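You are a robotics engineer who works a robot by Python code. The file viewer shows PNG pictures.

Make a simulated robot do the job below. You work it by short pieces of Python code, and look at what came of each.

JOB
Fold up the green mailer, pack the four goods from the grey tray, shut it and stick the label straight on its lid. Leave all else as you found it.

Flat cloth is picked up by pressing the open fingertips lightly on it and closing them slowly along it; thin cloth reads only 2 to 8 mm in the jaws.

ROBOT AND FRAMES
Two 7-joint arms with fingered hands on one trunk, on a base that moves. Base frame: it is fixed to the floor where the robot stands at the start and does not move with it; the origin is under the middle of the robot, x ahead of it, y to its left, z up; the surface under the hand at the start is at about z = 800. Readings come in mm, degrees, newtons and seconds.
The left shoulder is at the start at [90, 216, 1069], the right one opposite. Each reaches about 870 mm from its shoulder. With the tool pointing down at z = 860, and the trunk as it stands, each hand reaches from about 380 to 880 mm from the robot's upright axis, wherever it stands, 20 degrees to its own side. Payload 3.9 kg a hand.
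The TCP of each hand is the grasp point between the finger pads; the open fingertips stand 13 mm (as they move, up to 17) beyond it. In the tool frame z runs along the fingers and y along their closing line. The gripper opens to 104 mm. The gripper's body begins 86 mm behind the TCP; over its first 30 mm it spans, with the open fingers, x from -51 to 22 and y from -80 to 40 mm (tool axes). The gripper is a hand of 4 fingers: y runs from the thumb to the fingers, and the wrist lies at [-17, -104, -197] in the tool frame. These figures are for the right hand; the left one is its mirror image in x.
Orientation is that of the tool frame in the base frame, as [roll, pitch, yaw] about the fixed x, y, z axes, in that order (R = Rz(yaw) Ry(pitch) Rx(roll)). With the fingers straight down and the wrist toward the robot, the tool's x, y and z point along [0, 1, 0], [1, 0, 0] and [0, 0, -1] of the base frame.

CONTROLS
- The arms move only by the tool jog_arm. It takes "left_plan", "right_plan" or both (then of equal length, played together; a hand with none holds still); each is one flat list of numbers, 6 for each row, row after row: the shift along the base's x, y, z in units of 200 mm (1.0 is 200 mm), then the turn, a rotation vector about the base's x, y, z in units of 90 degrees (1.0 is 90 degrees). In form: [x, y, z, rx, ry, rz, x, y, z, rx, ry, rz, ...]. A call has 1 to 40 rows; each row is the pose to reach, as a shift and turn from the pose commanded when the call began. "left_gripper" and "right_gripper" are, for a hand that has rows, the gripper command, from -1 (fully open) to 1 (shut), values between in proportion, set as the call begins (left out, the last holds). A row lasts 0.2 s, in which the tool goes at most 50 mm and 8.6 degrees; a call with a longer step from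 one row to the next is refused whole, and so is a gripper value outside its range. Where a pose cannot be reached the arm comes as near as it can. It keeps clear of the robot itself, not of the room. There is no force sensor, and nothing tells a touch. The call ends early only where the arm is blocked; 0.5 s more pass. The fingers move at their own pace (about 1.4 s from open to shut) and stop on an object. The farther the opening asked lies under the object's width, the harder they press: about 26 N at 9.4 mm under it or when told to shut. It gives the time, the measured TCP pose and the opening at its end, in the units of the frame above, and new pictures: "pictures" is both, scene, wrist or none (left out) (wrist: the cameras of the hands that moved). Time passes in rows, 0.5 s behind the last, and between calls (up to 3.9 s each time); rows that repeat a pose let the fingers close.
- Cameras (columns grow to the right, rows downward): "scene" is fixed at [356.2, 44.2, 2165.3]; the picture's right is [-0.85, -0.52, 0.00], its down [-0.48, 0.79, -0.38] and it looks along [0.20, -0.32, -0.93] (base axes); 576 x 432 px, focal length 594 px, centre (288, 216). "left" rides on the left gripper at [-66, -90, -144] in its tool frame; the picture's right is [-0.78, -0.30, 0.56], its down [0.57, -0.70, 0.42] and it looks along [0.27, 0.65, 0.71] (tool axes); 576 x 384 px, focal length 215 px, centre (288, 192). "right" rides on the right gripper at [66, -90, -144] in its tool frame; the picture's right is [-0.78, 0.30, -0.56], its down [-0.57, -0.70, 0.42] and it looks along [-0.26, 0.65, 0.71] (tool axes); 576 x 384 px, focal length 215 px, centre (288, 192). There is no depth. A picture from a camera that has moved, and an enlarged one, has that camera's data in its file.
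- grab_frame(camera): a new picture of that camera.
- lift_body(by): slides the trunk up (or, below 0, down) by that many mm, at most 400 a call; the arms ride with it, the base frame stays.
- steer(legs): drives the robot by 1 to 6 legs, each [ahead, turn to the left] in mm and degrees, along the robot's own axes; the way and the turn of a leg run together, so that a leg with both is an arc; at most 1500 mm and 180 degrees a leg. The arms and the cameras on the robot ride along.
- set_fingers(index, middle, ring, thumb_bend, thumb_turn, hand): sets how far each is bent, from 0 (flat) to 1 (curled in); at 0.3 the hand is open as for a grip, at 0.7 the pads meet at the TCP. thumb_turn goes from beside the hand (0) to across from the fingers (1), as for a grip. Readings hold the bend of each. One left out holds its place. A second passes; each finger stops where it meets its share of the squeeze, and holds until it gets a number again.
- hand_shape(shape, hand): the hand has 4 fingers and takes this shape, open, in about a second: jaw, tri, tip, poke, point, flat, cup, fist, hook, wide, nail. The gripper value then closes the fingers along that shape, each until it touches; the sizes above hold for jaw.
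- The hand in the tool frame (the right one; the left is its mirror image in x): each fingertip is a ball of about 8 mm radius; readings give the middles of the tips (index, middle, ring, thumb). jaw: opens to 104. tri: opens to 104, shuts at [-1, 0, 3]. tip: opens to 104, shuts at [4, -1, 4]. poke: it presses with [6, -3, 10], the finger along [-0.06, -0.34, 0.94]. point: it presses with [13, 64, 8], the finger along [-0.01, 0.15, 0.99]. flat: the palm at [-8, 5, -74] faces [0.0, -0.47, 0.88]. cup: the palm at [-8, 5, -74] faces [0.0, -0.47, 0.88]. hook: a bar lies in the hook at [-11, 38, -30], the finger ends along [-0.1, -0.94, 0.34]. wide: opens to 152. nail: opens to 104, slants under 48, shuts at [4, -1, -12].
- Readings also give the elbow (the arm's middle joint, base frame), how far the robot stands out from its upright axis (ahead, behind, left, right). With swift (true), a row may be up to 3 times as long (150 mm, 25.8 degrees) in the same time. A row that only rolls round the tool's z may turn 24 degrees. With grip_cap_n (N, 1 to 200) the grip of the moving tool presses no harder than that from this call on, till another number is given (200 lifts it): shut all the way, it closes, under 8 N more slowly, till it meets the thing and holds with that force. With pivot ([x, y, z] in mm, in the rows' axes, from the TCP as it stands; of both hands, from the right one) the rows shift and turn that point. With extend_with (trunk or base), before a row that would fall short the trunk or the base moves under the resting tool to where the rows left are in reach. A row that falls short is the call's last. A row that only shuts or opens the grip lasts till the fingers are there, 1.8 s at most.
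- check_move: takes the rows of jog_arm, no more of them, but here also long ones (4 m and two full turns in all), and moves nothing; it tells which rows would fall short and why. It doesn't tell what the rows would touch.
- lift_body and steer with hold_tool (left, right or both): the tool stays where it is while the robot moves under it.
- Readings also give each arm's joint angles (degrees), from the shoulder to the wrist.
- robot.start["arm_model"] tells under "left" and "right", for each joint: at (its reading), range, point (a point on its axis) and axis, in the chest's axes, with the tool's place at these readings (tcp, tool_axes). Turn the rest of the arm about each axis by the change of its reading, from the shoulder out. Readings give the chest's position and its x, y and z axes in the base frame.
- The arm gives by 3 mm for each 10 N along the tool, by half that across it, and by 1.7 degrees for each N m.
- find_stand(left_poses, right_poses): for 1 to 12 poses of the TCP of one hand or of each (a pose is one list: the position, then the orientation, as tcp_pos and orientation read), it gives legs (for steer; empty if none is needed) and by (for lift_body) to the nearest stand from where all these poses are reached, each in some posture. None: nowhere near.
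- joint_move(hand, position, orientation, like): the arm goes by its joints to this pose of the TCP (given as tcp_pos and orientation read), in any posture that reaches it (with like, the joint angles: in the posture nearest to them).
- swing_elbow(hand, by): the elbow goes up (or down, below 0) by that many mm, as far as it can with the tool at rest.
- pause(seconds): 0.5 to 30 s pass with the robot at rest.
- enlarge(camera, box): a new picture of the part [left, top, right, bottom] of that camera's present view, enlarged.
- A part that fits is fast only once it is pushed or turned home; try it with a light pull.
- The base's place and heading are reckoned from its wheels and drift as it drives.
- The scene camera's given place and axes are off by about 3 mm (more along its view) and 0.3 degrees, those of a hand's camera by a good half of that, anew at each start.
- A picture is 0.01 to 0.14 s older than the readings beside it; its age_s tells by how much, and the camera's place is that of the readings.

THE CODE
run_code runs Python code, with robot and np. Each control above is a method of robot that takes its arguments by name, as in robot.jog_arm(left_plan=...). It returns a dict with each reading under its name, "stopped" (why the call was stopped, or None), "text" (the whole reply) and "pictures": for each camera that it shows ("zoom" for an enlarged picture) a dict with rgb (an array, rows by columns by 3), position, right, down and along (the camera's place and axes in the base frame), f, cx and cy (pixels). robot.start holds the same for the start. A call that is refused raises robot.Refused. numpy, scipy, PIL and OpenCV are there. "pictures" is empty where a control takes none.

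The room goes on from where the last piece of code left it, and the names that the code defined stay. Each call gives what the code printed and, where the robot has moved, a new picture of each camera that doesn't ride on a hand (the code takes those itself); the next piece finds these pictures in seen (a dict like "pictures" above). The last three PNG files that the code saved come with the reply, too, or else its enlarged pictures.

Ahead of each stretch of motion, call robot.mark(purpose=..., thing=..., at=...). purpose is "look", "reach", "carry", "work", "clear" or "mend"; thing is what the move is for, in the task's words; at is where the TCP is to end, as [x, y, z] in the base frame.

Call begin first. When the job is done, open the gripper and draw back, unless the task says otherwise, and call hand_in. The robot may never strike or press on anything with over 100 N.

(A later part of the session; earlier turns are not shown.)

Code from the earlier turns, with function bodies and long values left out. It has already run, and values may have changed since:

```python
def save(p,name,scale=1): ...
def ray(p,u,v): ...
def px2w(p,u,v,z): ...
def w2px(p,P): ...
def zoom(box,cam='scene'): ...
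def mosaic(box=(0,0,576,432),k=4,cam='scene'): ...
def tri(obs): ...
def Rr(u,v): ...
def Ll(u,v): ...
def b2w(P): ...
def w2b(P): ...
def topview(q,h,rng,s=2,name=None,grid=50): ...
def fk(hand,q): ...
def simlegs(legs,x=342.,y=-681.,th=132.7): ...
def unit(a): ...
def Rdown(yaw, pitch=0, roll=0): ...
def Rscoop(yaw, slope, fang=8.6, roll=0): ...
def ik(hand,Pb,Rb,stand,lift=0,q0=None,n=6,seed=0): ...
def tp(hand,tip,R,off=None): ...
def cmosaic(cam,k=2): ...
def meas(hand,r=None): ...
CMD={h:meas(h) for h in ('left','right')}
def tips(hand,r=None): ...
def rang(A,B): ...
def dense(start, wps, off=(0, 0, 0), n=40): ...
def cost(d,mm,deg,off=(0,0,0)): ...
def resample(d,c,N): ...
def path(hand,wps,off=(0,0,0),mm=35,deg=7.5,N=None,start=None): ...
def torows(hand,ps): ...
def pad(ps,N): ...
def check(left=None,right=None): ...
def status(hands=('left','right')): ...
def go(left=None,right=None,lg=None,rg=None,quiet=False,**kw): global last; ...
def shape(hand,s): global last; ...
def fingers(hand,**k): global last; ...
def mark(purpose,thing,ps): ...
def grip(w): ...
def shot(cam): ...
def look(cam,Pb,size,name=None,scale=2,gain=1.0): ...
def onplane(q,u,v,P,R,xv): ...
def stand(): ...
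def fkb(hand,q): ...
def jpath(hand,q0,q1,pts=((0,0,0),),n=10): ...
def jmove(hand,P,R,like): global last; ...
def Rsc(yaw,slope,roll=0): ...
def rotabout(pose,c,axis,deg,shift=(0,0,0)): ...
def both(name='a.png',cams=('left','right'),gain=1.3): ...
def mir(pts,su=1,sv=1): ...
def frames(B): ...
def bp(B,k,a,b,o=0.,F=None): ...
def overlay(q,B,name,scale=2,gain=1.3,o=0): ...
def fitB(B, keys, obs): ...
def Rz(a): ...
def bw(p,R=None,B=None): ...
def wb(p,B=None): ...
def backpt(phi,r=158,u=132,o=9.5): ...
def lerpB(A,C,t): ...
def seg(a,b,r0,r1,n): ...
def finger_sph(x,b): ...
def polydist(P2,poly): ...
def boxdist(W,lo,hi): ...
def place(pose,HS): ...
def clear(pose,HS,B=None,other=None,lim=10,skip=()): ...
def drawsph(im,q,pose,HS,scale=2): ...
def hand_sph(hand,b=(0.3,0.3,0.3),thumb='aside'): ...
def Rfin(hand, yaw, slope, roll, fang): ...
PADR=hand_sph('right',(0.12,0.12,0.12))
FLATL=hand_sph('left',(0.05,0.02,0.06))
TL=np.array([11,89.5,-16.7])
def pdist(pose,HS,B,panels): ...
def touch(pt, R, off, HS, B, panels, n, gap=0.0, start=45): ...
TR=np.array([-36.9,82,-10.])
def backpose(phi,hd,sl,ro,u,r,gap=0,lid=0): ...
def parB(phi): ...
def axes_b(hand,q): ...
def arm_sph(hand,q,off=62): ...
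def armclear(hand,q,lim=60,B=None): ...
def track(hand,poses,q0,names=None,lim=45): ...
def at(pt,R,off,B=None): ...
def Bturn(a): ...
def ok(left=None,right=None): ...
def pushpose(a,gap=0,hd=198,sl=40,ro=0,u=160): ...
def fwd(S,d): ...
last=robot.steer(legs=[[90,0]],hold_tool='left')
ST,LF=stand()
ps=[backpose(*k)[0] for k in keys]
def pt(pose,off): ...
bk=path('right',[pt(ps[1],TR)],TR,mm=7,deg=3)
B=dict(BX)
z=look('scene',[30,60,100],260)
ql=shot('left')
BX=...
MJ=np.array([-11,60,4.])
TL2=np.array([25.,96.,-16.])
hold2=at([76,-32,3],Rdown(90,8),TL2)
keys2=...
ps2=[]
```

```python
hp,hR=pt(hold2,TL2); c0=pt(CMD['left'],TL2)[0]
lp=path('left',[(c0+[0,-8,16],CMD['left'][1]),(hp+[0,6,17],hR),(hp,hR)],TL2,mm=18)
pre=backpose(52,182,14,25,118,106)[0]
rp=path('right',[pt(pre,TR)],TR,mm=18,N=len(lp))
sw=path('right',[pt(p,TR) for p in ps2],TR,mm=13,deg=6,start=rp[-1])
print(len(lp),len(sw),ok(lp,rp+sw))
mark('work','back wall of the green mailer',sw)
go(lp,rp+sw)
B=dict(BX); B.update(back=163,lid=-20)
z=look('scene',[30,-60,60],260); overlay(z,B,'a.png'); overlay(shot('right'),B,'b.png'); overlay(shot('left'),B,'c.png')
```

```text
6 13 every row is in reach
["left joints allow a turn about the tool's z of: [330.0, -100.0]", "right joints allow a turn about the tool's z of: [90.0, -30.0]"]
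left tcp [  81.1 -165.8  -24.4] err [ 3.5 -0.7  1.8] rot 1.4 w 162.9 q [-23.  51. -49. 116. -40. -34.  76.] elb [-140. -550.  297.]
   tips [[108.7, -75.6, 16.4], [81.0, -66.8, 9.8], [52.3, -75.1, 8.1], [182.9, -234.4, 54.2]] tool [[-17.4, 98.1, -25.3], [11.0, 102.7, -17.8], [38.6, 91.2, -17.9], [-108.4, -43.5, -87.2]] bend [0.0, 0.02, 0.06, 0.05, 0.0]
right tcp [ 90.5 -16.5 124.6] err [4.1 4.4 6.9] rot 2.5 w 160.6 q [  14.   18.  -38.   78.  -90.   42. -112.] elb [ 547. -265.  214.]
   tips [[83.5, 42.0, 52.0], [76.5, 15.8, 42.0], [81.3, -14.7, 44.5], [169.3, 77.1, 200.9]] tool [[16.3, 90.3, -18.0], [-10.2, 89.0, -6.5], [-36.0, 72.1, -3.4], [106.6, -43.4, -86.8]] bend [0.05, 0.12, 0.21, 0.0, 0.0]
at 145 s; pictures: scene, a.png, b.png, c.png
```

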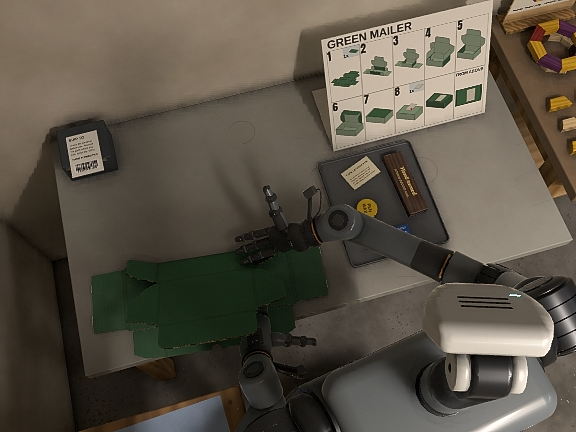

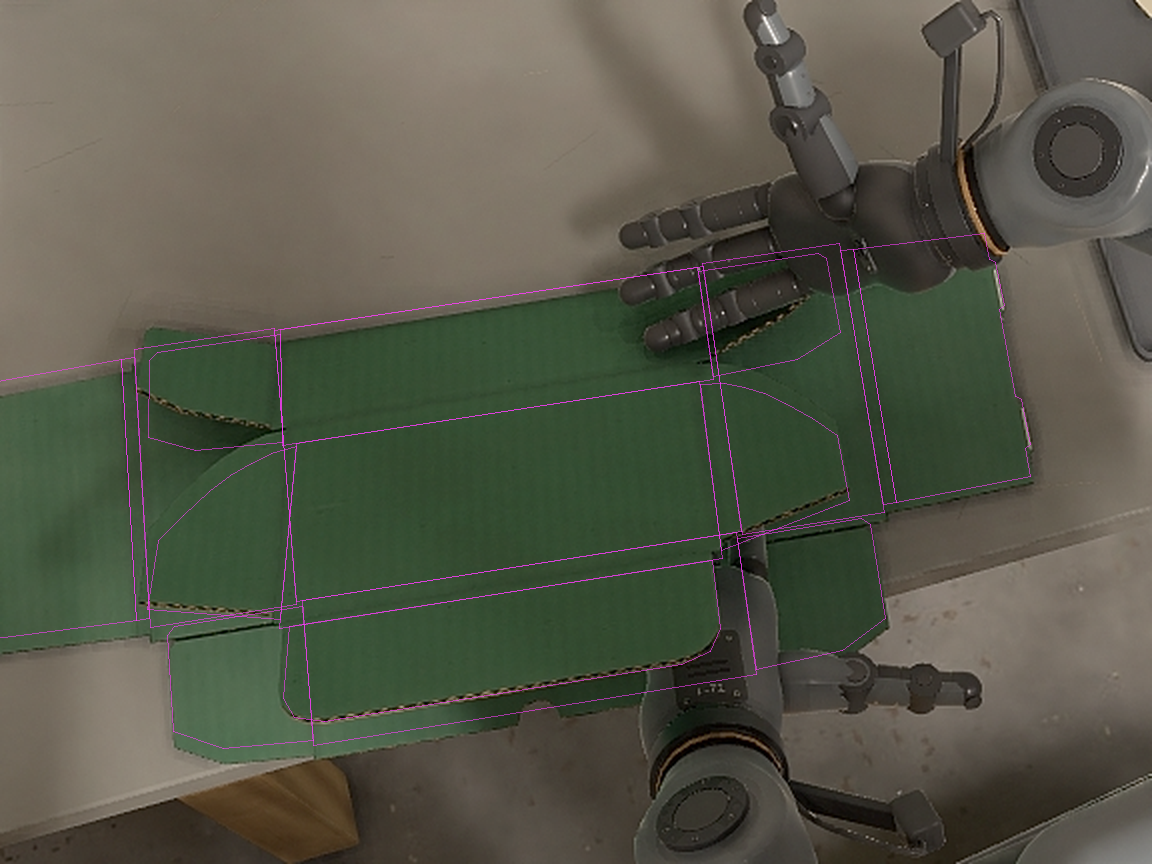

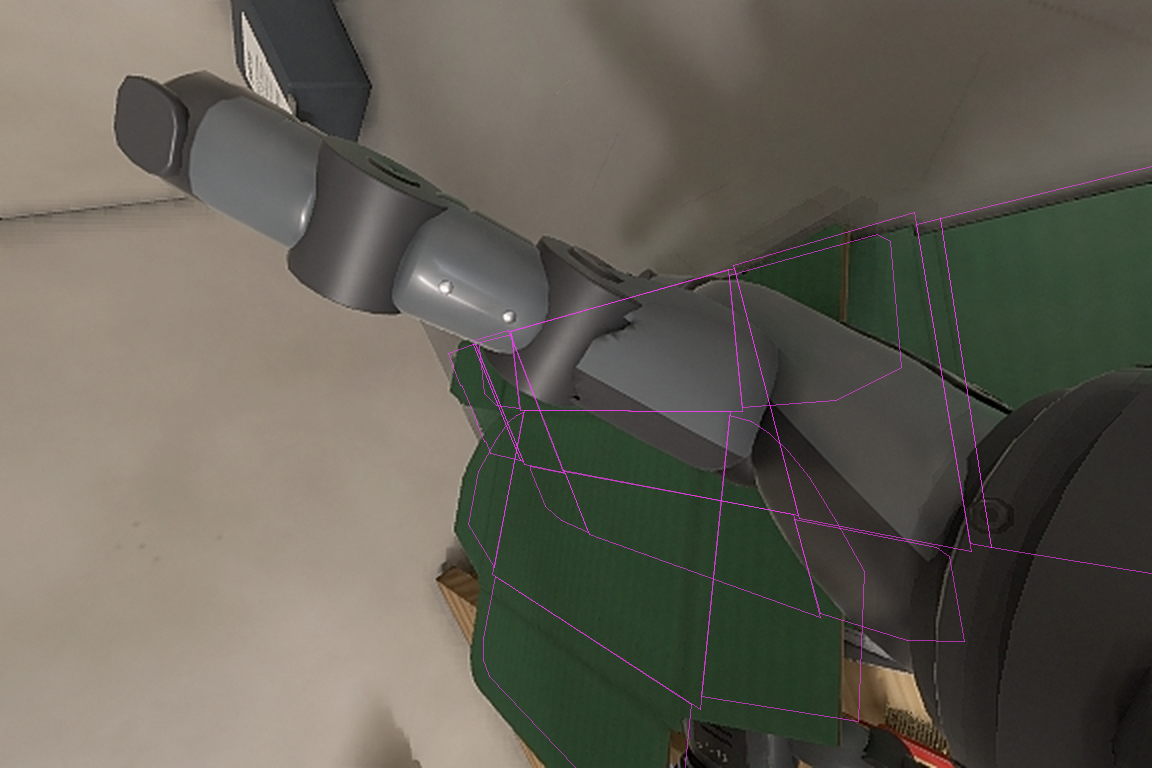

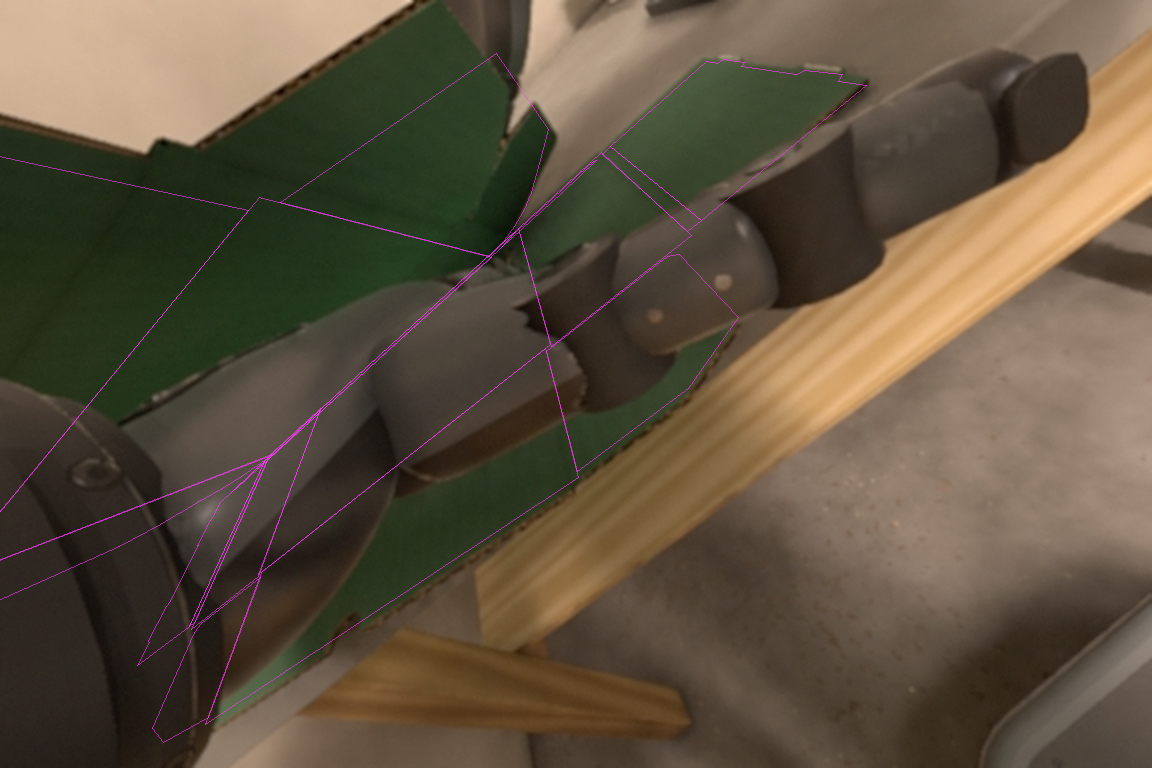

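```python
B1=fitB(dict(BX,back=143,lid=0,earBR=-25,earBL=-25),['x','y','yaw','back','lid','earBL','earBR'],[(z,'inR',273.5,-69.5,1033,484),(z,'earFR',185,-132,888,627),(z,'earFL',-185,-132,174,746),(z,'outL',-193.5,-76.5,151,641),(z,'earBL',-185,132,138,390),(z,'earBL',-185,82,146,330),(z,'back',-114.5,150,286,430),(z,'back',114.5,150,700,362),(z,'dustL',-173,267,140,602),(z,'dustR',173,267,848,490),(z,'lid',107,296,720,555)])
BX.update(x=B1['x'],y=B1['y'],yaw=B1['yaw'])
ps2=[backpose(*k)[0] for k in keys2]
a=path('right',[pt(ps2[5],TR)],TR,mm=10,deg=5)
go(None,a,quiet=True); last=robot.pause(seconds=5)
a=path('right',[pt(ps2[i],TR) for i in (4,3,2)],TR,mm=7,deg=4); go(None,a)
B=dict(BX); B.update(back=90,lid=0,earBR=-25,earBL=-25)
z=look('scene',[30,-10,80],260); overlay(z,B,'a.png'); ql=shot('left'); overlay(ql,B,'c.png')
```

```text
{'x': -9.0, 'y': -35.0, 'yaw': -6.5, 'back': 146.8, 'lid': -1.2, 'earBL': -22.0, 'earBR': -25.0} res mm [0.4 0.2 1.1 0.6 0.1 0.  6.7 5.4 1.3 0.9 1.6]
["right joints allow a turn about the tool's z of: [90.0, -20.0]"]
["right joints allow a turn about the tool's z of: [60.0, -20.0]"]
right tcp [122.   23.1 159.7] err [ 0.4 -1.9 -1. ] rot 0.2 w 160.6 q [  26.   13.  -31.   55.  -70.   67. -144.] elb [ 509. -206.  240.]
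   tips [[80.7, 81.5, 99.5], [79.8, 55.3, 87.3], [94.2, 33.8, 75.5], [184.3, 131.2, 232.0]] tool [[16.3, 90.3, -18.0], [-10.2, 89.0, -6.5], [-37.2, 80.7, -9.3], [106.6, -43.4, -86.8]] bend [0.05, 0.12, 0.14, 0.0, 0.0]
at 153 s; pictures: scene, a.png, c.png
```

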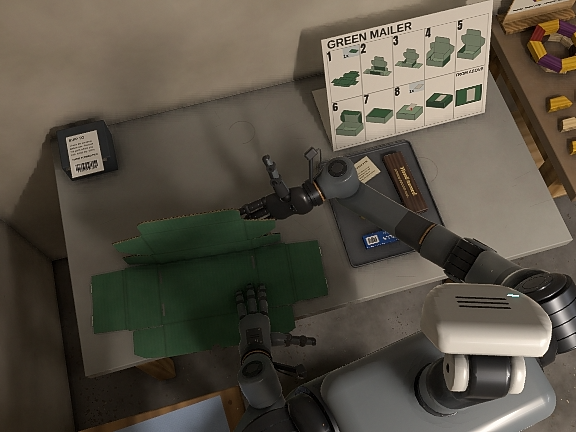

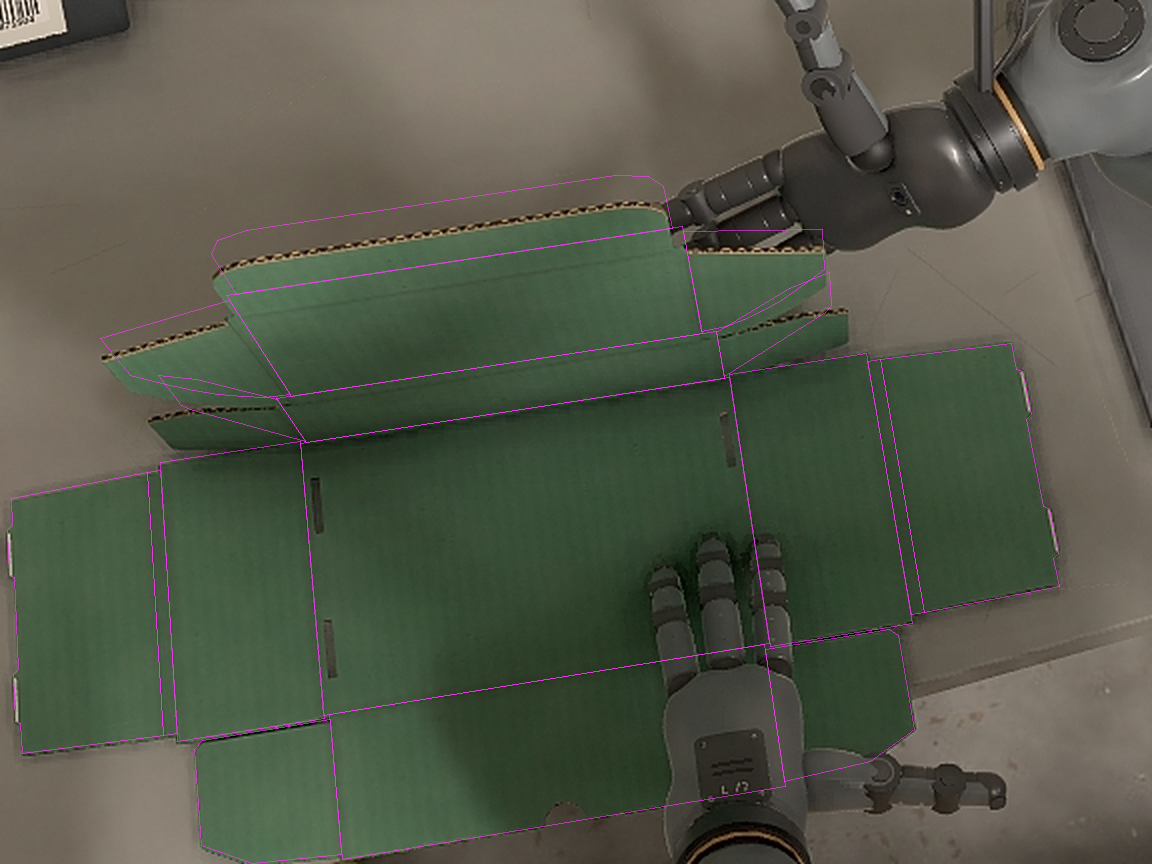

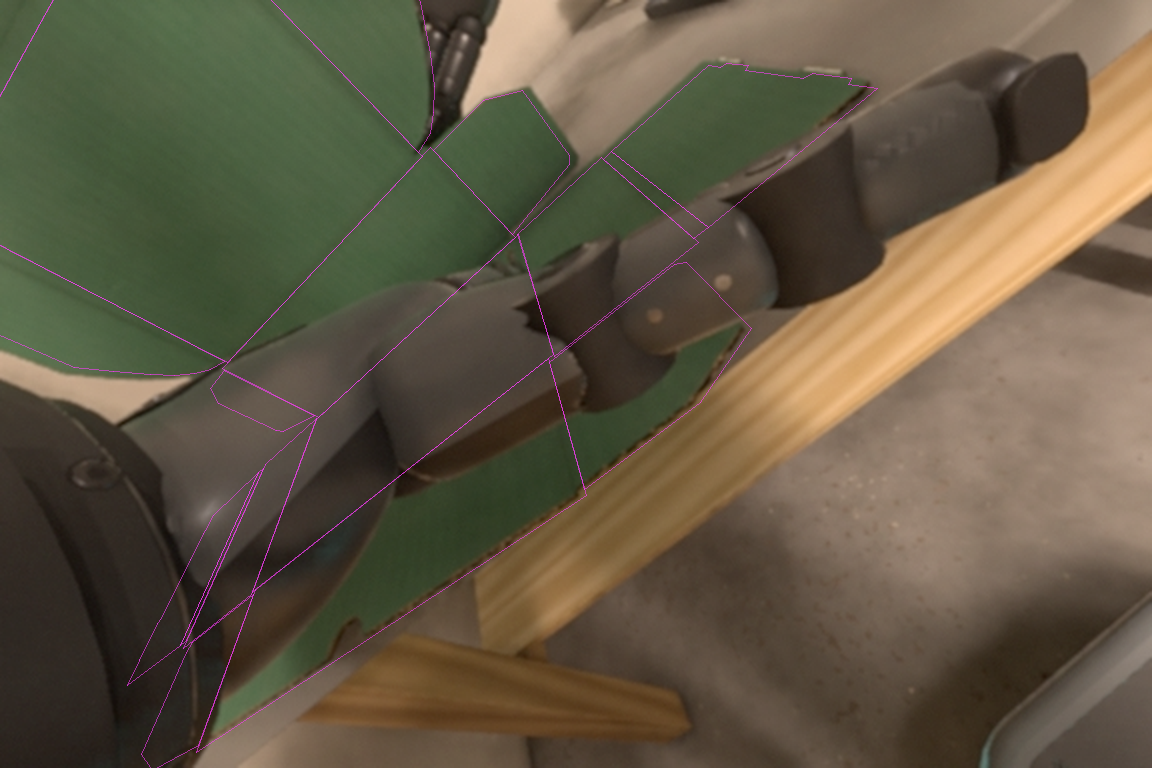

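```python
a=path('right',[pt(ps2[i],TR) for i in (1,0)],TR,mm=7,deg=3.5); go(None,a)
B=dict(BX); B.update(back=65,lid=2,earBR=-6,earBL=-6)
z=look('scene',[30,30,80],260); overlay(z,B,'a.png'); ql=shot('left'); overlay(ql,B,'c.png')
```

```text
["right joints allow a turn about the tool's z of: [50.0, -30.0]"]
right tcp [141.6  82.  171.4] err [-0.6 -2.7  1.3] rot 0.3 w 160.6 q [  25.   14.  -28.   57.  -68.   60. -130.] elb [ 520. -212.  237.]
   tips [[114.3, 135.0, 99.4], [107.4, 107.8, 92.5], [116.3, 81.7, 85.7], [227.7, 185.2, 223.4]] tool [[16.3, 90.3, -18.0], [-10.2, 89.0, -6.5], [-37.2, 80.7, -9.3], [106.6, -43.4, -86.8]] bend [0.05, 0.12, 0.14, 0.0, 0.0]
at 155 s; pictures: scene, a.png, c.png
```

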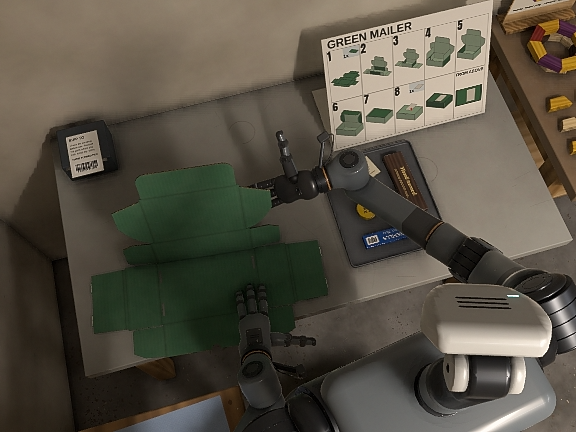

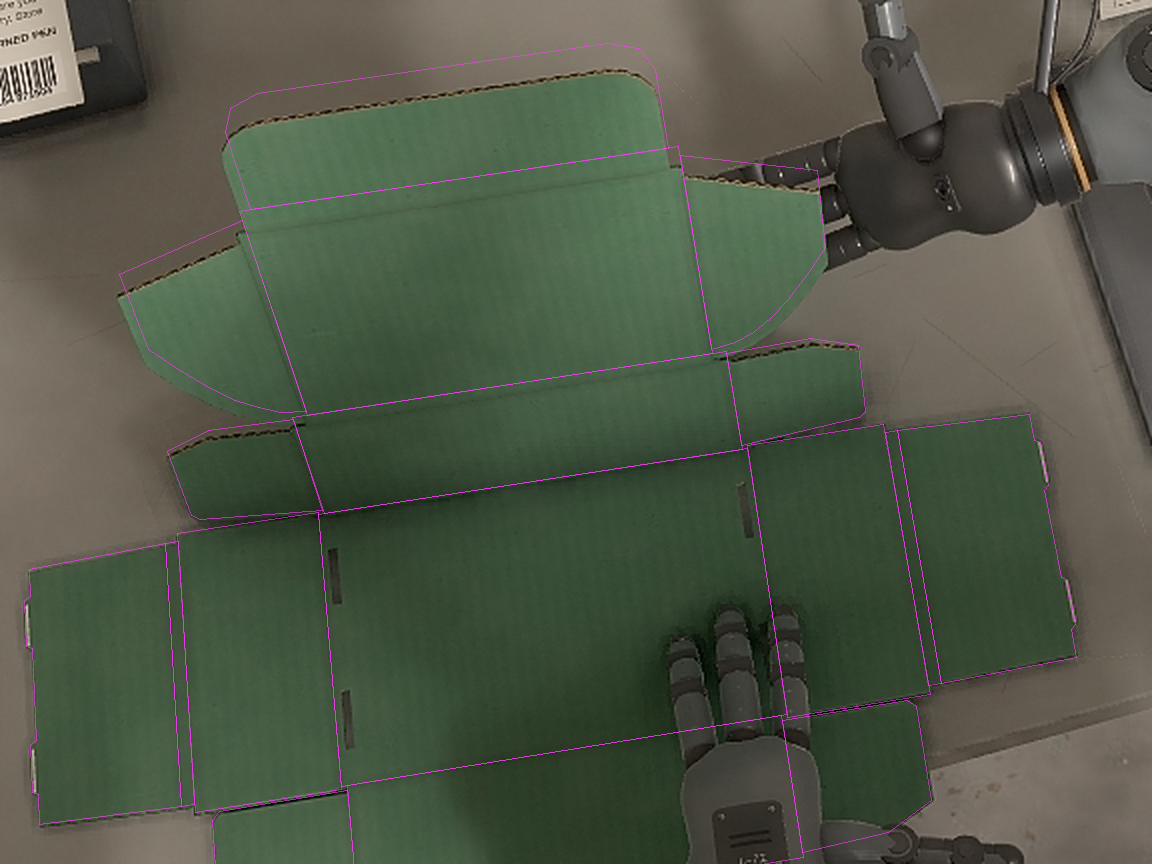

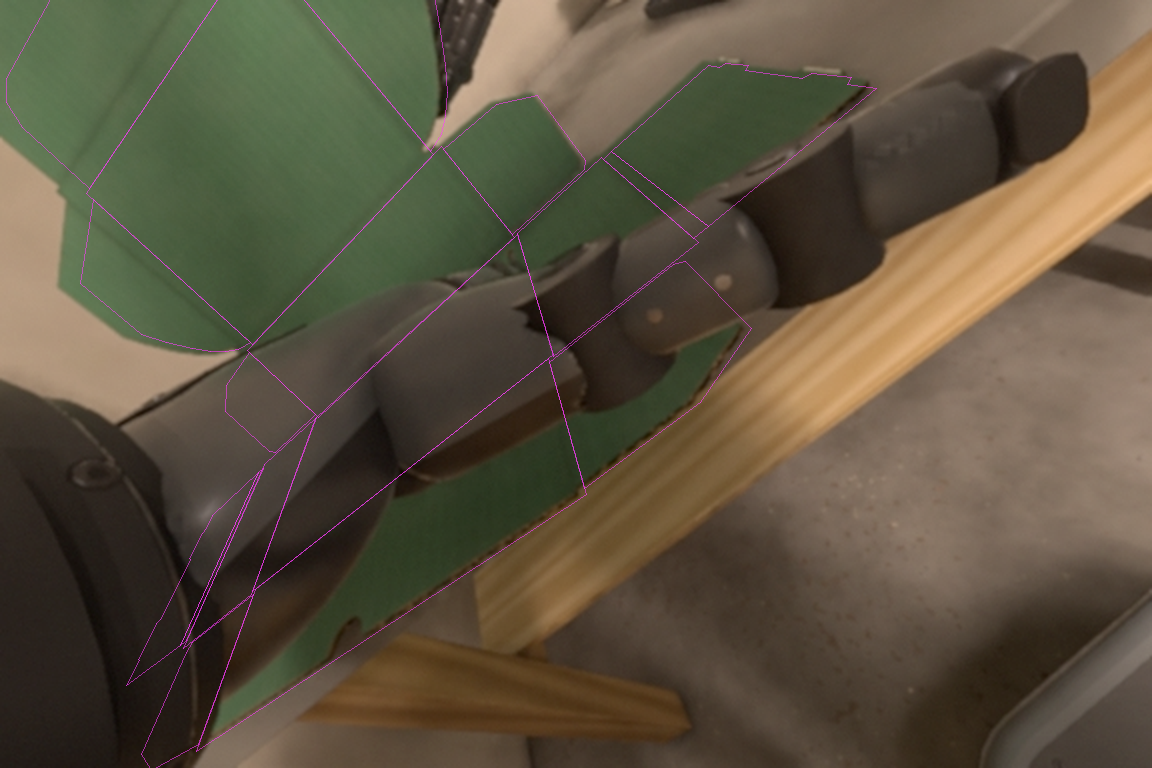

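```python
BX=fitB(dict(BX,back=68,lid=2,earBR=-6,earBL=-6),['x','y','yaw','back','lid','earBR','earBL'],[(z,'lid',107,296,682,167),(z,'lid',-107,296,237,234),(z,'dustL',-173,267,118,297),(z,'dustR',173,267,820,193),(ql,'dustL',-173,267,58,288),(ql,'lid',-107,296,57,187),(z,'earBL',-185,132,169,456),(z,'earBR',185,132,859,350),(z,'inR',273.5,69.5,1030,414),(z,'inR',273.5,-69.5,1076,657),(z,'inL',-273.5,69.5,29,570),(z,'inL',-273.5,-69.5,39,825)])
def fpose(hand,phi,hd,sl,ro,u,r,off,HS,gap=0,B=None):
    Bk=dict(B or BX); Bk.update(front=phi); F=frames(Bk)
    p=bp(Bk,'front',u,-75-r); n=-F['front'][0][:,2]
    pose,d=touch(p,Rz(Bk['yaw'])@Rfin(hand,hd,sl,ro,39),off,HS,Bk,('front','earFR','earFL'),n,gap)
    return pose,d,Bk
def reach(hand,pose,via=None):
    r=robot.check_move(**{hand+'_plan':torows(hand,(via or [])+[pose])}); return r['text'][:330]
for hd in (175,165,155,145):
    pose,d,Bk=fpose('right',0,hd,8,180,78,65,TR,PADR,8)
    o=ik('right',pose[0],pose[1],ST,LF,n=8)[0]
    print(hd,pose[0].round(),d,clear(pose,PADR,Bk,lim=12),o[2].round(),o[3][5].round(),o[3][3].round())
    print('   ',reach('right',pose))
pose,d,Bk=fpose('left',0,95,35,180,70,60,TL,FLATL,8)
o=ik('left',pose[0],pose[1],ST,LF,q0=last['left_joint angles'],n=1)[0]; print(pose[0].round(),d,clear(pose,FLATL,Bk,lim=20),o[2].round(),o[3][5].round(),armclear('left',o[2])); print(reach('left',pose))
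```

```text
{'x': -8.7, 'y': -34.5, 'yaw': -6.5, 'back': 71.2, 'lid': -0.3, 'earBR': -7.5, 'earBL': -7.4} res mm [1.9 1.8 0.  1.  2.2 5.6 0.6 0.2 0.5 0.6 1.  1.1]
175 [  98. -229.  -95.] (np.float64(8.02318158541049), 'ring/earFR', array([ 158., -149.])) {'ring/front': 10, 'ring/earFR': 8, 'palm/earFR': 12, 'ringtip/table': 12} [  0.  18. -77.  74.  15.  24.  -8.] [ 307. -254.  -22.] [ 559. -352.  199.]
    right hand would fall short: row 1 (row 1: joint 7 at its end (1 is at the shoulder); short by 300.0 mm and 109.0 degrees; another posture of the arm reaches the last pose; with extend_with the robot looks for a place from which the rows are in reach)
right fingertips at the last pose, as now bent (base frame): [[531.0, -81.0, 7
165 [  89. -236.  -93.] (np.float64(8.023797619529063), 'ring/front', array([ 115., -152.])) {'ring/front': 8, 'ring/earFR': 8, 'ringtip/table': 12} [ -1.  18. -79.  82.  50.  23. -42.] [ 291. -297.  -20.] [ 559. -362.  199.]
    right hand would fall short: row 1 (row 1: joint 7 at its end (1 is at the shoulder); short by 288.0 mm and 103.0 degrees; another posture of the arm reaches the last pose; with extend_with the robot looks for a place from which the rows are in reach)
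right fingertips at the last pose, as now bent (base frame): [[539.0, -76.0, 7
155 [  79. -242.  -91.] (np.float64(8.055396327325592), 'ring/front', array([ 113., -158.])) {'ring/front': 8, 'ring/earFR': 9, 'ringtip/table': 12} [ -5.  15. -78.  82.  66.  29. -59.] [ 267. -337.  -19.] [ 543. -382.  196.]
    right hand would fall short: row 1 (row 1: joint 7 at its end (1 is at the shoulder); short by 269.0 mm and 94.0 degrees; another posture of the arm reaches the last pose; with extend_with the robot looks for a place from which the rows are in reach)
right fingertips at the last pose, as now bent (base frame): [[548.0, -73.0, 78
145 [  68. -245.  -88.] (np.float64(8.0387963834192), 'ring/front', array([ 100., -157.])) {'ring/front': 8, 'ring/earFR': 10, 'ringtip/table': 11} [-14.   7. -73.  78.  62.  33. -63.] [ 237. -372.  -15.] [ 512. -430.  198.]
    right hand would fall short: row 1 (row 1: joint 5, 7 at its end (1 is at the shoulder); short by 71.0 mm and 24.0 degrees; another posture of the arm reaches the last pose; with extend_with the robot looks for a place from which the rows are in reach)
right fingertips at the last pose, as now bent (base frame): [[557.0, -72.0, 
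[  55. -258.  -78.] (np.float64(8.0537563688297), 'middle/front', array([  72., -162.])) {'index/front': 14, 'middle/front': 8, 'ring/front': 14, 'index/table': 13, 'indextip/table': 7, 'middle/table': 1, 'middletip/table': -4, 'ring/table': 10, 'ringtip/table': 5, 'palm/table2': -4, 'neck/table2': -4, 'wrist/table2': -19} [-17.  62. -70. 102. -78. -46. 129.] [  34. -412.   82.] {'fore/table2': -40}
every row is in reach
left fingertips at the last pose, as now bent (base frame): [[554.0, -148.0, 771.0], [580.0, -134.0, 765.0], [590.0, -106.0, 763.0], [382.0, -108.0, 793.0]]
at 155 s; pictures: scene
```

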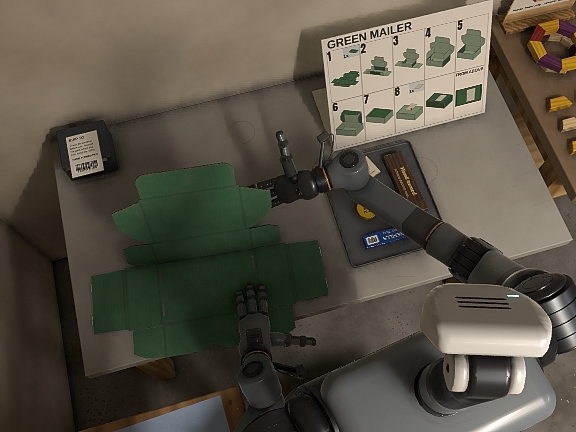

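```python
BX.update(back=70,lid=1)
HL=hand_sph('left',(0.3,0.3,0.3)); ML=np.array([11.,60,3.])
holdL=at([8,34,4],Rdown(90,-20,3),ML)
print('L',holdL[0].round(),[ (holdL[0]+holdL[1]@np.array(t)).round(1) for t in ([-12,59,3],[11,60,4],[35,60,0])]); track('left',[holdL],last['left_joint angles'])
kf=[(0,157,6,180,68,66,10),(0,157,6,180,68,66,0),(20,156,8,180,66,64,0),(45,154,13,180,64,62,0),(70,152,17,180,62,61,0),(95,152,20,180,62,60,0),(120,154,23,180,62,60,0),(140,157,26,180,62,60,0),(150,158,28,180,62,60,0)]
pf=[]
for k in kf:
    pose,d,Bk=fpose('right',*k[:6],TR,PADR,k[6]); pf.append(pose)
    print(k[0],pt(pose,TR)[0].round(),d,clear(pose,PADR,Bk,(holdL,HL),lim=12),'| L',{a:b for a,b in clear(holdL,HL,Bk,lim=20).items() if 'base' not in a and 'table' not in a})
q=track('right',pf,[-5,15,-78,82,66,29,-59])
```

```text
L [  9. -58.  27.] [array([25.8, -5.1,  3.1]), array([ 2.9, -2. ,  3.1]), array([-20.5,   2.1,   8.1])]
0 0.0 [ 23.  63. -60. 117.  35. -63.  50.] elb [-198. -357.  353.] wr [  0. -88. 248.] {}
0 [  43. -182.  -29.] (np.float64(10.046317348405069), 'ring/front', array([ 104., -158.])) {'ring/front': 10, 'ringtip/table': 11} | L {}
0 [  43. -182.  -18.] (np.float64(0.0677656219492313), 'ring/front', array([ 104., -158.])) {'middle/front': 10, 'middletip/front': 11, 'ring/front': 0, 'ringtip/front': 8, 'ring/earFR': 5, 'ringtip/table': 11} | L {}
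20 [  41. -181.   10.] (np.float64(0.08443523642773876), 'ring/front', array([  91., -154.])) {'middle/front': 12, 'middletip/front': 11, 'ring/front': 0, 'ringtip/front': 4, 'ring/earFR': 7} | L {}
45 [  41. -167.   38.] (np.float64(0.056311681432292815), 'ring/front', array([  77., -147.])) {'ring/front': 0, 'ringtip/front': 0, 'ring/earFR': 11} | L {}
70 [  41. -145.   56.] (np.float64(0.057921614167108615), 'ringtip/front', array([  61., -137.])) {'ring/front': 2, 'ringtip/front': 0} | L {}
95 [  44. -119.   62.] (np.float64(0.05867681944904923), 'ringtip/front', array([  61., -136.])) {'ring/front': 4, 'ringtip/front': 0} | L {}
120 [ 47. -93.  58.] (np.float64(0.05902128687587371), 'ringtip/front', array([  61., -135.])) {'ring/front': 4, 'ringtip/front': 0} | L {}
140 [ 49. -76.  46.] (np.float64(0.058912857350255976), 'ringtip/front', array([  61., -134.])) {'middletip/front': 11, 'ring/front': 5, 'ringtip/front': 0, 'ring/hand': 12} | L {}
150 [ 50. -69.  39.] (np.float64(0.05869116329505886), 'ringtip/front', array([  61., -134.])) {'middletip/front': 8, 'ring/front': 5, 'ringtip/front': 0, 'ring/hand': 11, 'palm/hand': 11} | L {}
0 0.0 [ -3.  13. -80.  77.  60.  31. -52.] elb [ 532. -373.  194.] wr [ 263. -329.  -29.] {}
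1 0.0 [ -3.  14. -79.  81.  62.  29. -55.] elb [ 540. -376.  195.] wr [ 263. -329.  -17.] {}
2 0.0 [ -7.  17. -74.  92.  75.  22. -72.] elb [ 556. -391.  199.] wr [ 258. -332.   19.] {}
3 0.0 [   5.   23.  -79.  104.  115.   30. -100.] elb [ 576. -327.  206.] wr [ 251. -324.   71.] {}
4 0.0 [  17.   25.  -84.  108.  132.   41. -105.] elb [ 573. -265.  221.] wr [ 243. -308.  106.] {}
5 0.0 [  27.   26.  -86.  110.  143.   45. -104.] elb [ 568. -215.  244.] wr [ 244. -280.  126.] {}
6 0.0 [ 39.  28. -91. 109. 152.  46. -99.] elb [ 557. -164.  279.] wr [ 249. -245.  135.] {}
7 0.0 [ 51.  28. -97. 107. 157.  44. -92.] elb [ 539. -124.  318.] wr [ 255. -215.  137.] {}
8 0.0 [  56.   27. -101.  105.  161.   43.  -89.] elb [ 527. -109.  337.] wr [ 255. -203.  138.] {}
at 155 s; pictures: none, as the robot has not moved
```

```python
q=track('right',pf,[-3,13,-80,77,-120,-31,128])
wd=(np.array([245,40,160.]),Rz(-6.5)@Rfin('right',180,13,10,39)); wd=(wd[0]-wd[1]@TR,wd[1])
pre=(np.array([120,-225,120.]),Rz(-6.5)@Rfin('right',157,15,180,39)); pre=(pre[0]-pre[1]@TR,pre[1])
qa=track('right',[wd],last['right_joint angles']); qb=track('right',[pre],[20,25,-84,105,-50,-40,80])
for t in np.linspace(0,1,11):
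    q=qa+(qb-qa)*t; o=fkb('right',q); pose=(o[0],o[1])
    print(round(t,1),pt(pose,TR)[0].round(),'thumb',(pose[0]+pose[1]@[107,-43,-87]).round(),clear(pose,PADR,BX,(holdL,HL),lim=40),armclear('right',q))
```

```text
0 0.0 [  18.   11.  -98.   56. -109.  -49.  148.] elb [ 507. -277.  206.] wr [ 263. -329.  -29.] {}
1 0.0 [  19.   13. -100.   59. -105.  -49.  146.] elb [ 513. -269.  209.] wr [ 263. -329.  -17.] {}
2 0.0 [  17.   17.  -96.   70. -101.  -44.  136.] elb [ 537. -274.  210.] wr [ 258. -332.   19.] {}
3 0.0 [ 10.  21. -87.  82. -93. -35. 119.] elb [ 564. -303.  207.] wr [ 251. -324.   71.] {}
4 0.0 [  2.  21. -78.  88. -84. -27. 101.] elb [ 570. -342.  203.] wr [ 243. -308.  106.] {}
5 0.0 [ -1.  20. -73.  92. -70. -23.  84.] elb [ 569. -357.  201.] wr [ 244. -280.  126.] {}
6 0.0 [  1.  21. -72.  94. -54. -22.  69.] elb [ 572. -342.  203.] wr [ 249. -245.  135.] {}
7 0.0 [  5.  23. -72.  95. -38. -22.  57.] elb [ 575. -321.  207.] wr [ 255. -215.  137.] {}
8 0.0 [  7.  23. -72.  96. -31. -23.  51.] elb [ 575. -312.  208.] wr [ 255. -203.  138.] {}
0 0.0 [   9.   39.  -25.   90.  -59.   53. -101.] elb [ 655. -276.  257.] wr [494.  27. 249.] {}
0 0.0 [ -4.  42. -83. 112. -90. -29. 101.] elb [ 668. -362.  248.] wr [ 337. -371.  161.] {}
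0.0 [245.  40. 160.] thumb [378. 159. 262.] {} {}
0.1 [218.  10. 130.] thumb [364. 141. 192.] {} {}
0.2 [193. -22. 107.] thumb [356. 102. 127.] {'indextip/earBR': 38} {}
0.3 [168. -52.  91.] thumb [347.  47.  71.] {'thumbtip/goods': 34, 'ring/hand': 36, 'ringtip/hand': 32} {'fore/goods': 52}
0.4 [146. -82.  81.] thumb [335. -22.  29.] {'index/outR': 31, 'indextip/outR': 28, 'index/strR': 32, 'indextip/strR': 31, 'index/inR': 33, 'indextip/inR': 34, 'index/table': 34, 'indextip/table': 31, 'thumb/table': 28, 'thumbtip/table': 20, 'thumb/tray': 14, 'thumbtip/tray': 6, 'thumb/goods': 33, 'thumbtip/goods': 28, 'cam/goods': 37, 'middle/hand': 38, 'middletip/hand': 37, 'ring/hand': 17, 'ringtip/hand': 15} {'fore/tray': 60, 'fore/goods': 53}
0.5 [ 127. -109.   78.] thumb [317. -98.   2.] {'index/earFR': 29, 'indextip/earFR': 27, 'index/outR': 24, 'indextip/outR': 22, 'middletip/outR': 39, 'index/strR': 29, 'indextip/strR': 34, 'index/inR': 32, 'indextip/inR': 39, 'thumb/inR': 35, 'index/table': 27, 'indextip/table': 25, 'thumb/table': 2, 'thumbtip/table': -7, 'thumb/tray': 7, 'thumbtip/tray': 1, 'cam/tray': 37, 'ring/hand': 20, 'ringtip/hand': 19} {}
0.6 [ 113. -135.   80.] thumb [ 293. -177.  -10.] {'indextip/front': 38, 'index/earFR': 27, 'indextip/earFR': 24, 'index/outR': 35, 'indextip/outR': 32, 'thumb/inR': 35, 'index/table': 30, 'indextip/table': 27, 'thumb/table': 1, 'thumbtip/table': 4, 'cam/table': 37, 'ring/hand': 35, 'ringtip/hand': 36} {'fore/table': 57}
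0.7 [ 105. -158.   86.] thumb [ 263. -254.   -4.] {'index/earFR': 39, 'indextip/earFR': 36} {}
0.8 [ 103. -181.   95.] thumb [ 230. -323.   18.] {} {}
0.9 [ 109. -203.  107.] thumb [ 200. -380.   57.] {} {}
1.0 [ 120. -225.  120.] thumb [ 177. -422.  109.] {} {}
at 155 s; pictures: none, as the robot has not moved
```

```python
def tp(p,hd,sl,ro,off=None,hand='right'):
    off=TR if off is None else off
    R=Rz(BX['yaw'])@Rfin(hand,hd,sl,ro,39); return (np.array(p,float)-R@off,R)
for wd,pre in [(tp([235,0,190],182,10,5),tp([165,-215,160],168,12,180))]:
    qa=track('right',[wd],last['right_joint angles']); qb=track('right',[pre],[0,35,-84,105,-80,-30,90])
    for t in np.linspace(0,1,11):
        q=qa+(qb-qa)*t; o=fkb('right',q); pose=(o[0],o[1])
        print(round(t,1),pt(pose,TR)[0].round(),'thumb',(pose[0]+pose[1]@[107,-43,-87]).round(),clear(pose,PADR,BX,(holdL,HL),lim=40),armclear('right',q,40))
rp=path('right',[(np.array([212,62,92.]),CMD['right'][1]),pt(wd,TR)],TR,mm=35)
hoverL=(holdL[0]+[0,0,16],holdL[1]); c0=pt(CMD['left'],ML)[0]
lp=path('left',[(c0+[0,0,22],CMD['left'][1]),pt(hoverL,ML)],ML,mm=30,deg=6,N=len(rp))
rp=path('right',[(np.array([212,62,92.]),CMD['right'][1]),pt(wd,TR)],TR,mm=35,N=len(lp))
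for a,b in zip(lp,rp): print(pt(b,TR)[0].round(),clear(b,PADR,BX,(a,FLATL),lim=15),'|',pt(a,TL)[0].round(),clear(a,FLATL,BX,lim=10))
print(ok(lp,rp))
dn=path('right',[pt(tp([70,-200,-5],158,7,180),TR),pt(pf[0],TR)],TR,start=pre)
q=track('right',dn,qb)
```

```text
0 0.0 [  5.  41. -25.  98. -57.  52. -96.] elb [ 668. -295.  260.] wr [489.  -2. 264.] {}
0 0.0 [  18.   60.  -93.  122. -100.  -27.  125.] elb [ 717. -263.  324.] wr [ 407. -317.  188.] {}
0.0 [235.  -0. 190.] thumb [371. 129. 274.] {} {}
0.1 [207. -28. 168.] thumb [351. 112. 214.] {} {}
0.2 [183. -56. 151.] thumb [340.  77. 160.] {} {}
0.3 [162. -82. 139.] thumb [334.  27. 113.] {'indextip/hand': 36, 'middle/hand': 22, 'middletip/hand': 15, 'ring/hand': 23, 'ringtip/hand': 15} {}
0.4 [ 145. -106.  131.] thumb [330. -34.  77.] {'index/hand': 28, 'indextip/hand': 23, 'middle/hand': 11, 'middletip/hand': 5, 'ring/hand': 13, 'ringtip/hand': 6} {}
0.5 [ 133. -128.  128.] thumb [ 322. -102.   52.] {'thumbtip/tray': 31, 'index/hand': 38, 'indextip/hand': 35, 'middle/hand': 25, 'middletip/hand': 21, 'ring/hand': 23, 'ringtip/hand': 18} {}
0.6 [ 126. -148.  129.] thumb [ 310. -173.   41.] {'thumbtip/table': 33, 'ringtip/hand': 37} {}
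0.7 [ 127. -166.  134.] thumb [ 295. -242.   43.] {} {}
0.8 [ 134. -183.  141.] thumb [ 278. -305.   61.] {} {}
0.9 [ 147. -199.  150.] thumb [ 264. -358.   95.] {} {}
1.0 [ 165. -215.  160.] thumb [ 258. -398.  141.] {} {}
[147.  78.  86.] {'ring/dustR': 15, 'ringtip/dustR': 15} | [ 76. -77.  25.] {}
[177.  71.  89.] {} | [ 65. -58.  26.] {}
[207.  63.  92.] {} | [ 53. -40.  26.] {}
[217.  49. 113.] {} | [ 42. -21.  27.] {}
[223.  32. 139.] {} | [30. -3. 28.] {}
[229.  16. 164.] {} | [19. 15. 28.] {'middletip/back': 10}
[235.   0. 190.] {} | [ 7. 33. 28.] {'indextip/back': 6, 'middle/back': 0, 'middletip/back': -6, 'ringtip/back': 5}
every row is in reach
0 0.0 [  17.   53.  -94.  115. -100.  -30.  126.] elb [ 694. -262.  297.] wr [ 388. -322.  155.] {}
1 0.0 [  18.   46.  -95.  107. -101.  -34.  128.] elb [ 668. -260.  274.] wr [ 369. -327.  123.] {}
2 0.0 [  18.   40.  -97.   98. -102.  -38.  130.] elb [ 640. -258.  255.] wr [ 349. -331.   90.] {}
3 0.0 [  19.   33.  -98.   89. -102.  -42.  134.] elb [ 610. -259.  238.] wr [ 329. -336.   58.] {}
4 0.0 [  19.   26. -100.   78. -103.  -45.  138.] elb [ 577. -263.  223.] wr [ 308. -340.   25.] {}
5 0.0 [  18.   18. -101.   67. -105.  -48.  142.] elb [ 542. -269.  212.] wr [ 287. -341.   -5.] {}
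6 0.0 [  19.   11. -101.   55. -106.  -50.  148.] elb [ 504. -272.  208.] wr [ 263. -329.  -29.] {}
at 155 s; pictures: scene
```

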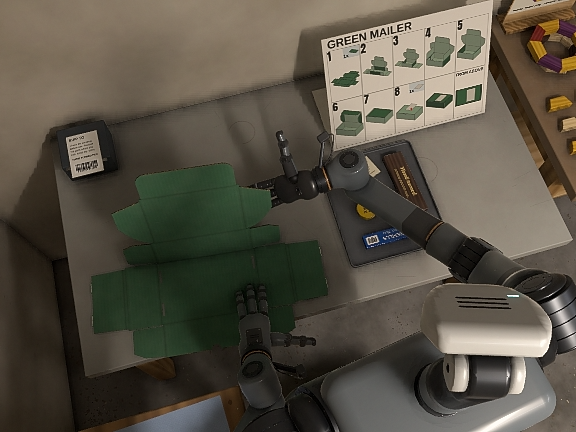

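```python
wd=tp([268,0,195],182,10,5); pre=tp([200,-215,165],168,12,180)
qa=track('right',[wd],last['right_joint angles']); qb=track('right',[pre],[18,55,-93,115,-100,-27,125])
hoverL=(holdL[0]+[4,-22,16],holdL[1])
rp=path('right',[(np.array([215,62,92.]),CMD['right'][1]),pt(wd,TR)],TR,mm=35)
lp=path('left',[(c0+[0,0,22],CMD['left'][1]),pt(hoverL,ML)],ML,mm=30,deg=6,N=len(rp))
print([clear(a,FLATL,BX,lim=8) for a in lp]); print(ok(lp,rp))
mark('reach','front wall of the green mailer',[pf[0]])
go(lp,rp)
fingers('left',index=0.3,middle=0.3,ring=0.3)
jmove('right',pre[0],pre[1],qb); status(('left',))
```

```text
0 0.0 [  2.  44. -22.  99. -54.  55. -97.] elb [ 683. -305.  269.] wr [522.  -2. 269.] {}
0 0.0 [  24.   67.  -99.  125. -105.  -32.  133.] elb [ 732. -248.  361.] wr [ 442. -317.  193.] {}
[{}, {}, {}, {}, {}, {}, {}]
every row is in reach
["left joints allow a turn about the tool's z of: [220.0, -110.0]", "right joints allow a turn about the tool's z of: [340.0, -70.0]"]
left tcp [ 15.5 -81.   41.7] err [ 2.6 -1.  -1. ] rot 0.3 w 162.9 q [ 15.  63. -52. 123.  33. -68.  48.] elb [-195. -385.  339.]
   tips [[43.8, 17.2, 30.5], [15.8, 20.0, 21.0], [-12.5, 11.6, 28.0], [126.7, -104.4, 133.0]] tool [[-17.4, 98.1, -25.3], [10.2, 101.5, -14.9], [37.7, 88.7, -16.2], [-108.4, -43.5, -87.2]] bend [0.0, 0.03, 0.08, 0.05, 0.0]
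right tcp [299.5  27.1 274.5] err [-1.2 -1.1  0. ] rot 0.5 w 160.6 q [  0.  37. -16.  98. -62.  60. -93.] elb [ 660. -315.  245.]
   tips [[273.2, 52.5, 188.4], [261.9, 26.3, 192.9], [266.4, -1.5, 196.6], [403.8, 126.5, 279.1]] tool [[16.3, 90.3, -18.0], [-10.2, 89.0, -6.5], [-37.2, 80.7, -9.3], [106.6, -43.4, -86.8]] bend [0.05, 0.12, 0.14, 0.0, 0.0]
[]
right tcp [ 243.3 -268.   106.2] err [0.6 0.2 0.6] rot 0.2 w 160.6 q [  23.   68.  -98.  125. -105.  -31.  134.] elb [ 735. -256.  361.]
   tips [[182.6, -264.6, 177.2], [185.1, -237.5, 167.5], [201.5, -214.5, 164.3], [293.3, -397.1, 146.2]] tool [[16.3, 90.3, -18.0], [-10.2, 89.0, -6.5], [-37.2, 80.7, -9.3], [106.6, -43.4, -86.8]] bend [0.05, 0.12, 0.14, 0.0, 0.0]
left tcp [ 15.2 -81.2  41.5] err [ 2.2 -1.2 -1.2] rot 0.1 w 151.1 q [ 15.  63. -52. 123.  33. -68.  48.] elb [-196. -385.  341.]
   tips [[31.9, -28.6, 17.2], [9.0, -25.6, 17.8], [-14.5, -21.5, 22.4], [126.4, -104.8, 132.7]] tool [[-12.0, 59.0, 3.8], [11.1, 59.6, 4.2], [35.1, 59.8, 0.5], [-108.4, -43.5, -87.2]] bend [0.31, 0.3, 0.3, 0.05, 0.0]
at 163 s; pictures: scene
```

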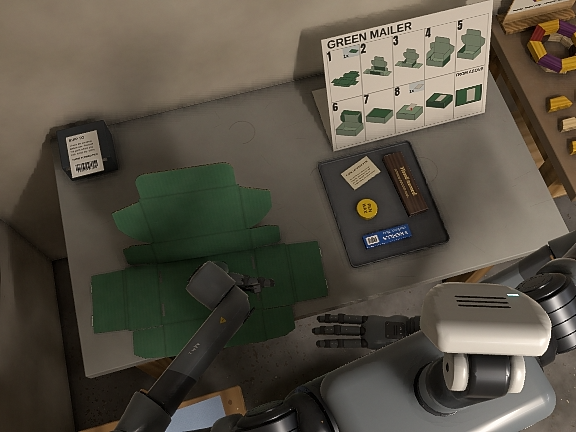

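```python
holdL=at([8,34,5],Rdown(90,-20,-3),ML); print([ (holdL[0]+holdL[1]@np.array(t)).round(1) for t in last['left_fingertips'][:3]])
dn=path('right',[pt(tp([88,-222,20],160,8,180),TR),pt(tp([66,-212,-26],158,6,180),TR),pt(pf[0],TR)],TR,mm=32)
hp=pt(holdL,ML)[0]
lp=path('left',[(hp+[0,0,15],holdL[1]),(hp,holdL[1])],ML,mm=10)
for b in dn: print(pt(b,TR)[0].round(),clear(b,PADR,BX,(holdL,HL),lim=15))
print(ok(lp,dn))
```

```text
[array([25.7, -5.4,  5.8]), array([ 2.9, -2.4,  4. ]), array([-20.9,   1.8,   6.2])]
[ 181. -216.  141.] {}
[ 163. -217.  117.] {}
[ 144. -218.   93.] {}
[ 126. -220.   69.] {}
[ 107. -221.   45.] {}
[  89. -222.   21.] {}
[  76. -216.   -6.] {'ringtip/front': 13}
[  61. -206.  -27.] {}
[  43. -182.  -29.] {'ring/front': 10, 'ring/earFR': 13, 'ringtip/table': 11}
every row is in reach
at 163 s; pictures: scene
```

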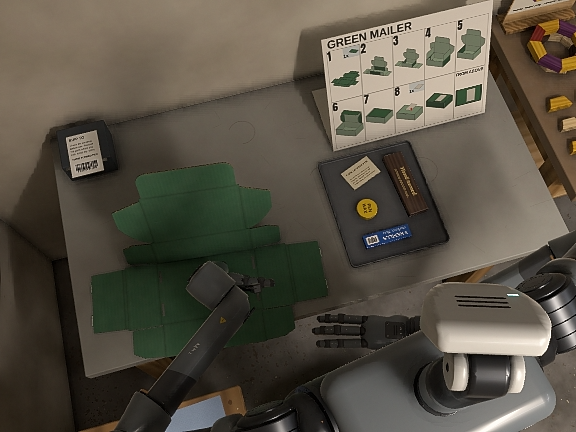

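```python
go(lp,dn)
z=look('scene',[60,-140,20],220); overlay(z,BX,'a.png'); overlay(shot('right'),BX,'b.png')
sw=path('right',[pt(p,TR) for p in pf[1:]],TR,mm=12,deg=6); print(len(sw),ok(None,sw))
```

```text
["left joints allow a turn about the tool's z of: [200.0, -80.0]", "right joints allow a turn about the tool's z of: [80.0, -120.0]"]
left tcp [  7.9 -58.2  33.1] err [ 1.4 -0.5  4.2] rot 1.5 w 151.1 q [ 16.  62. -50. 117.  40. -60.  42.] elb [-197. -385.  342.]
   tips [[27.1, -5.3, 11.4], [3.7, -4.6, 11.8], [-19.5, 1.9, 12.0], [109.4, -83.6, 134.6]] tool [[-12.0, 59.0, 3.8], [11.3, 56.7, 3.0], [35.1, 59.8, 0.5], [-108.4, -43.5, -87.2]] bend [0.31, 0.32, 0.3, 0.05, 0.0]
right tcp [  69.5 -239.6  -93.8] err [ 0.4 -0.1 -0. ] rot 0.4 w 160.6 q [  16.   11.  -96.   55. -113.  -47.  150.] elb [ 510. -285.  202.]
   tips [[17.3, -229.0, -17.0], [23.9, -202.3, -26.0], [44.0, -182.6, -29.9], [97.9, -377.6, -63.6]] tool [[16.3, 90.3, -18.0], [-10.2, 89.0, -6.5], [-37.2, 80.7, -9.3], [106.6, -43.4, -86.8]] bend [0.05, 0.12, 0.14, 0.0, 0.0]
16 every row is in reach
at 165 s; pictures: scene, a.png, b.png
```

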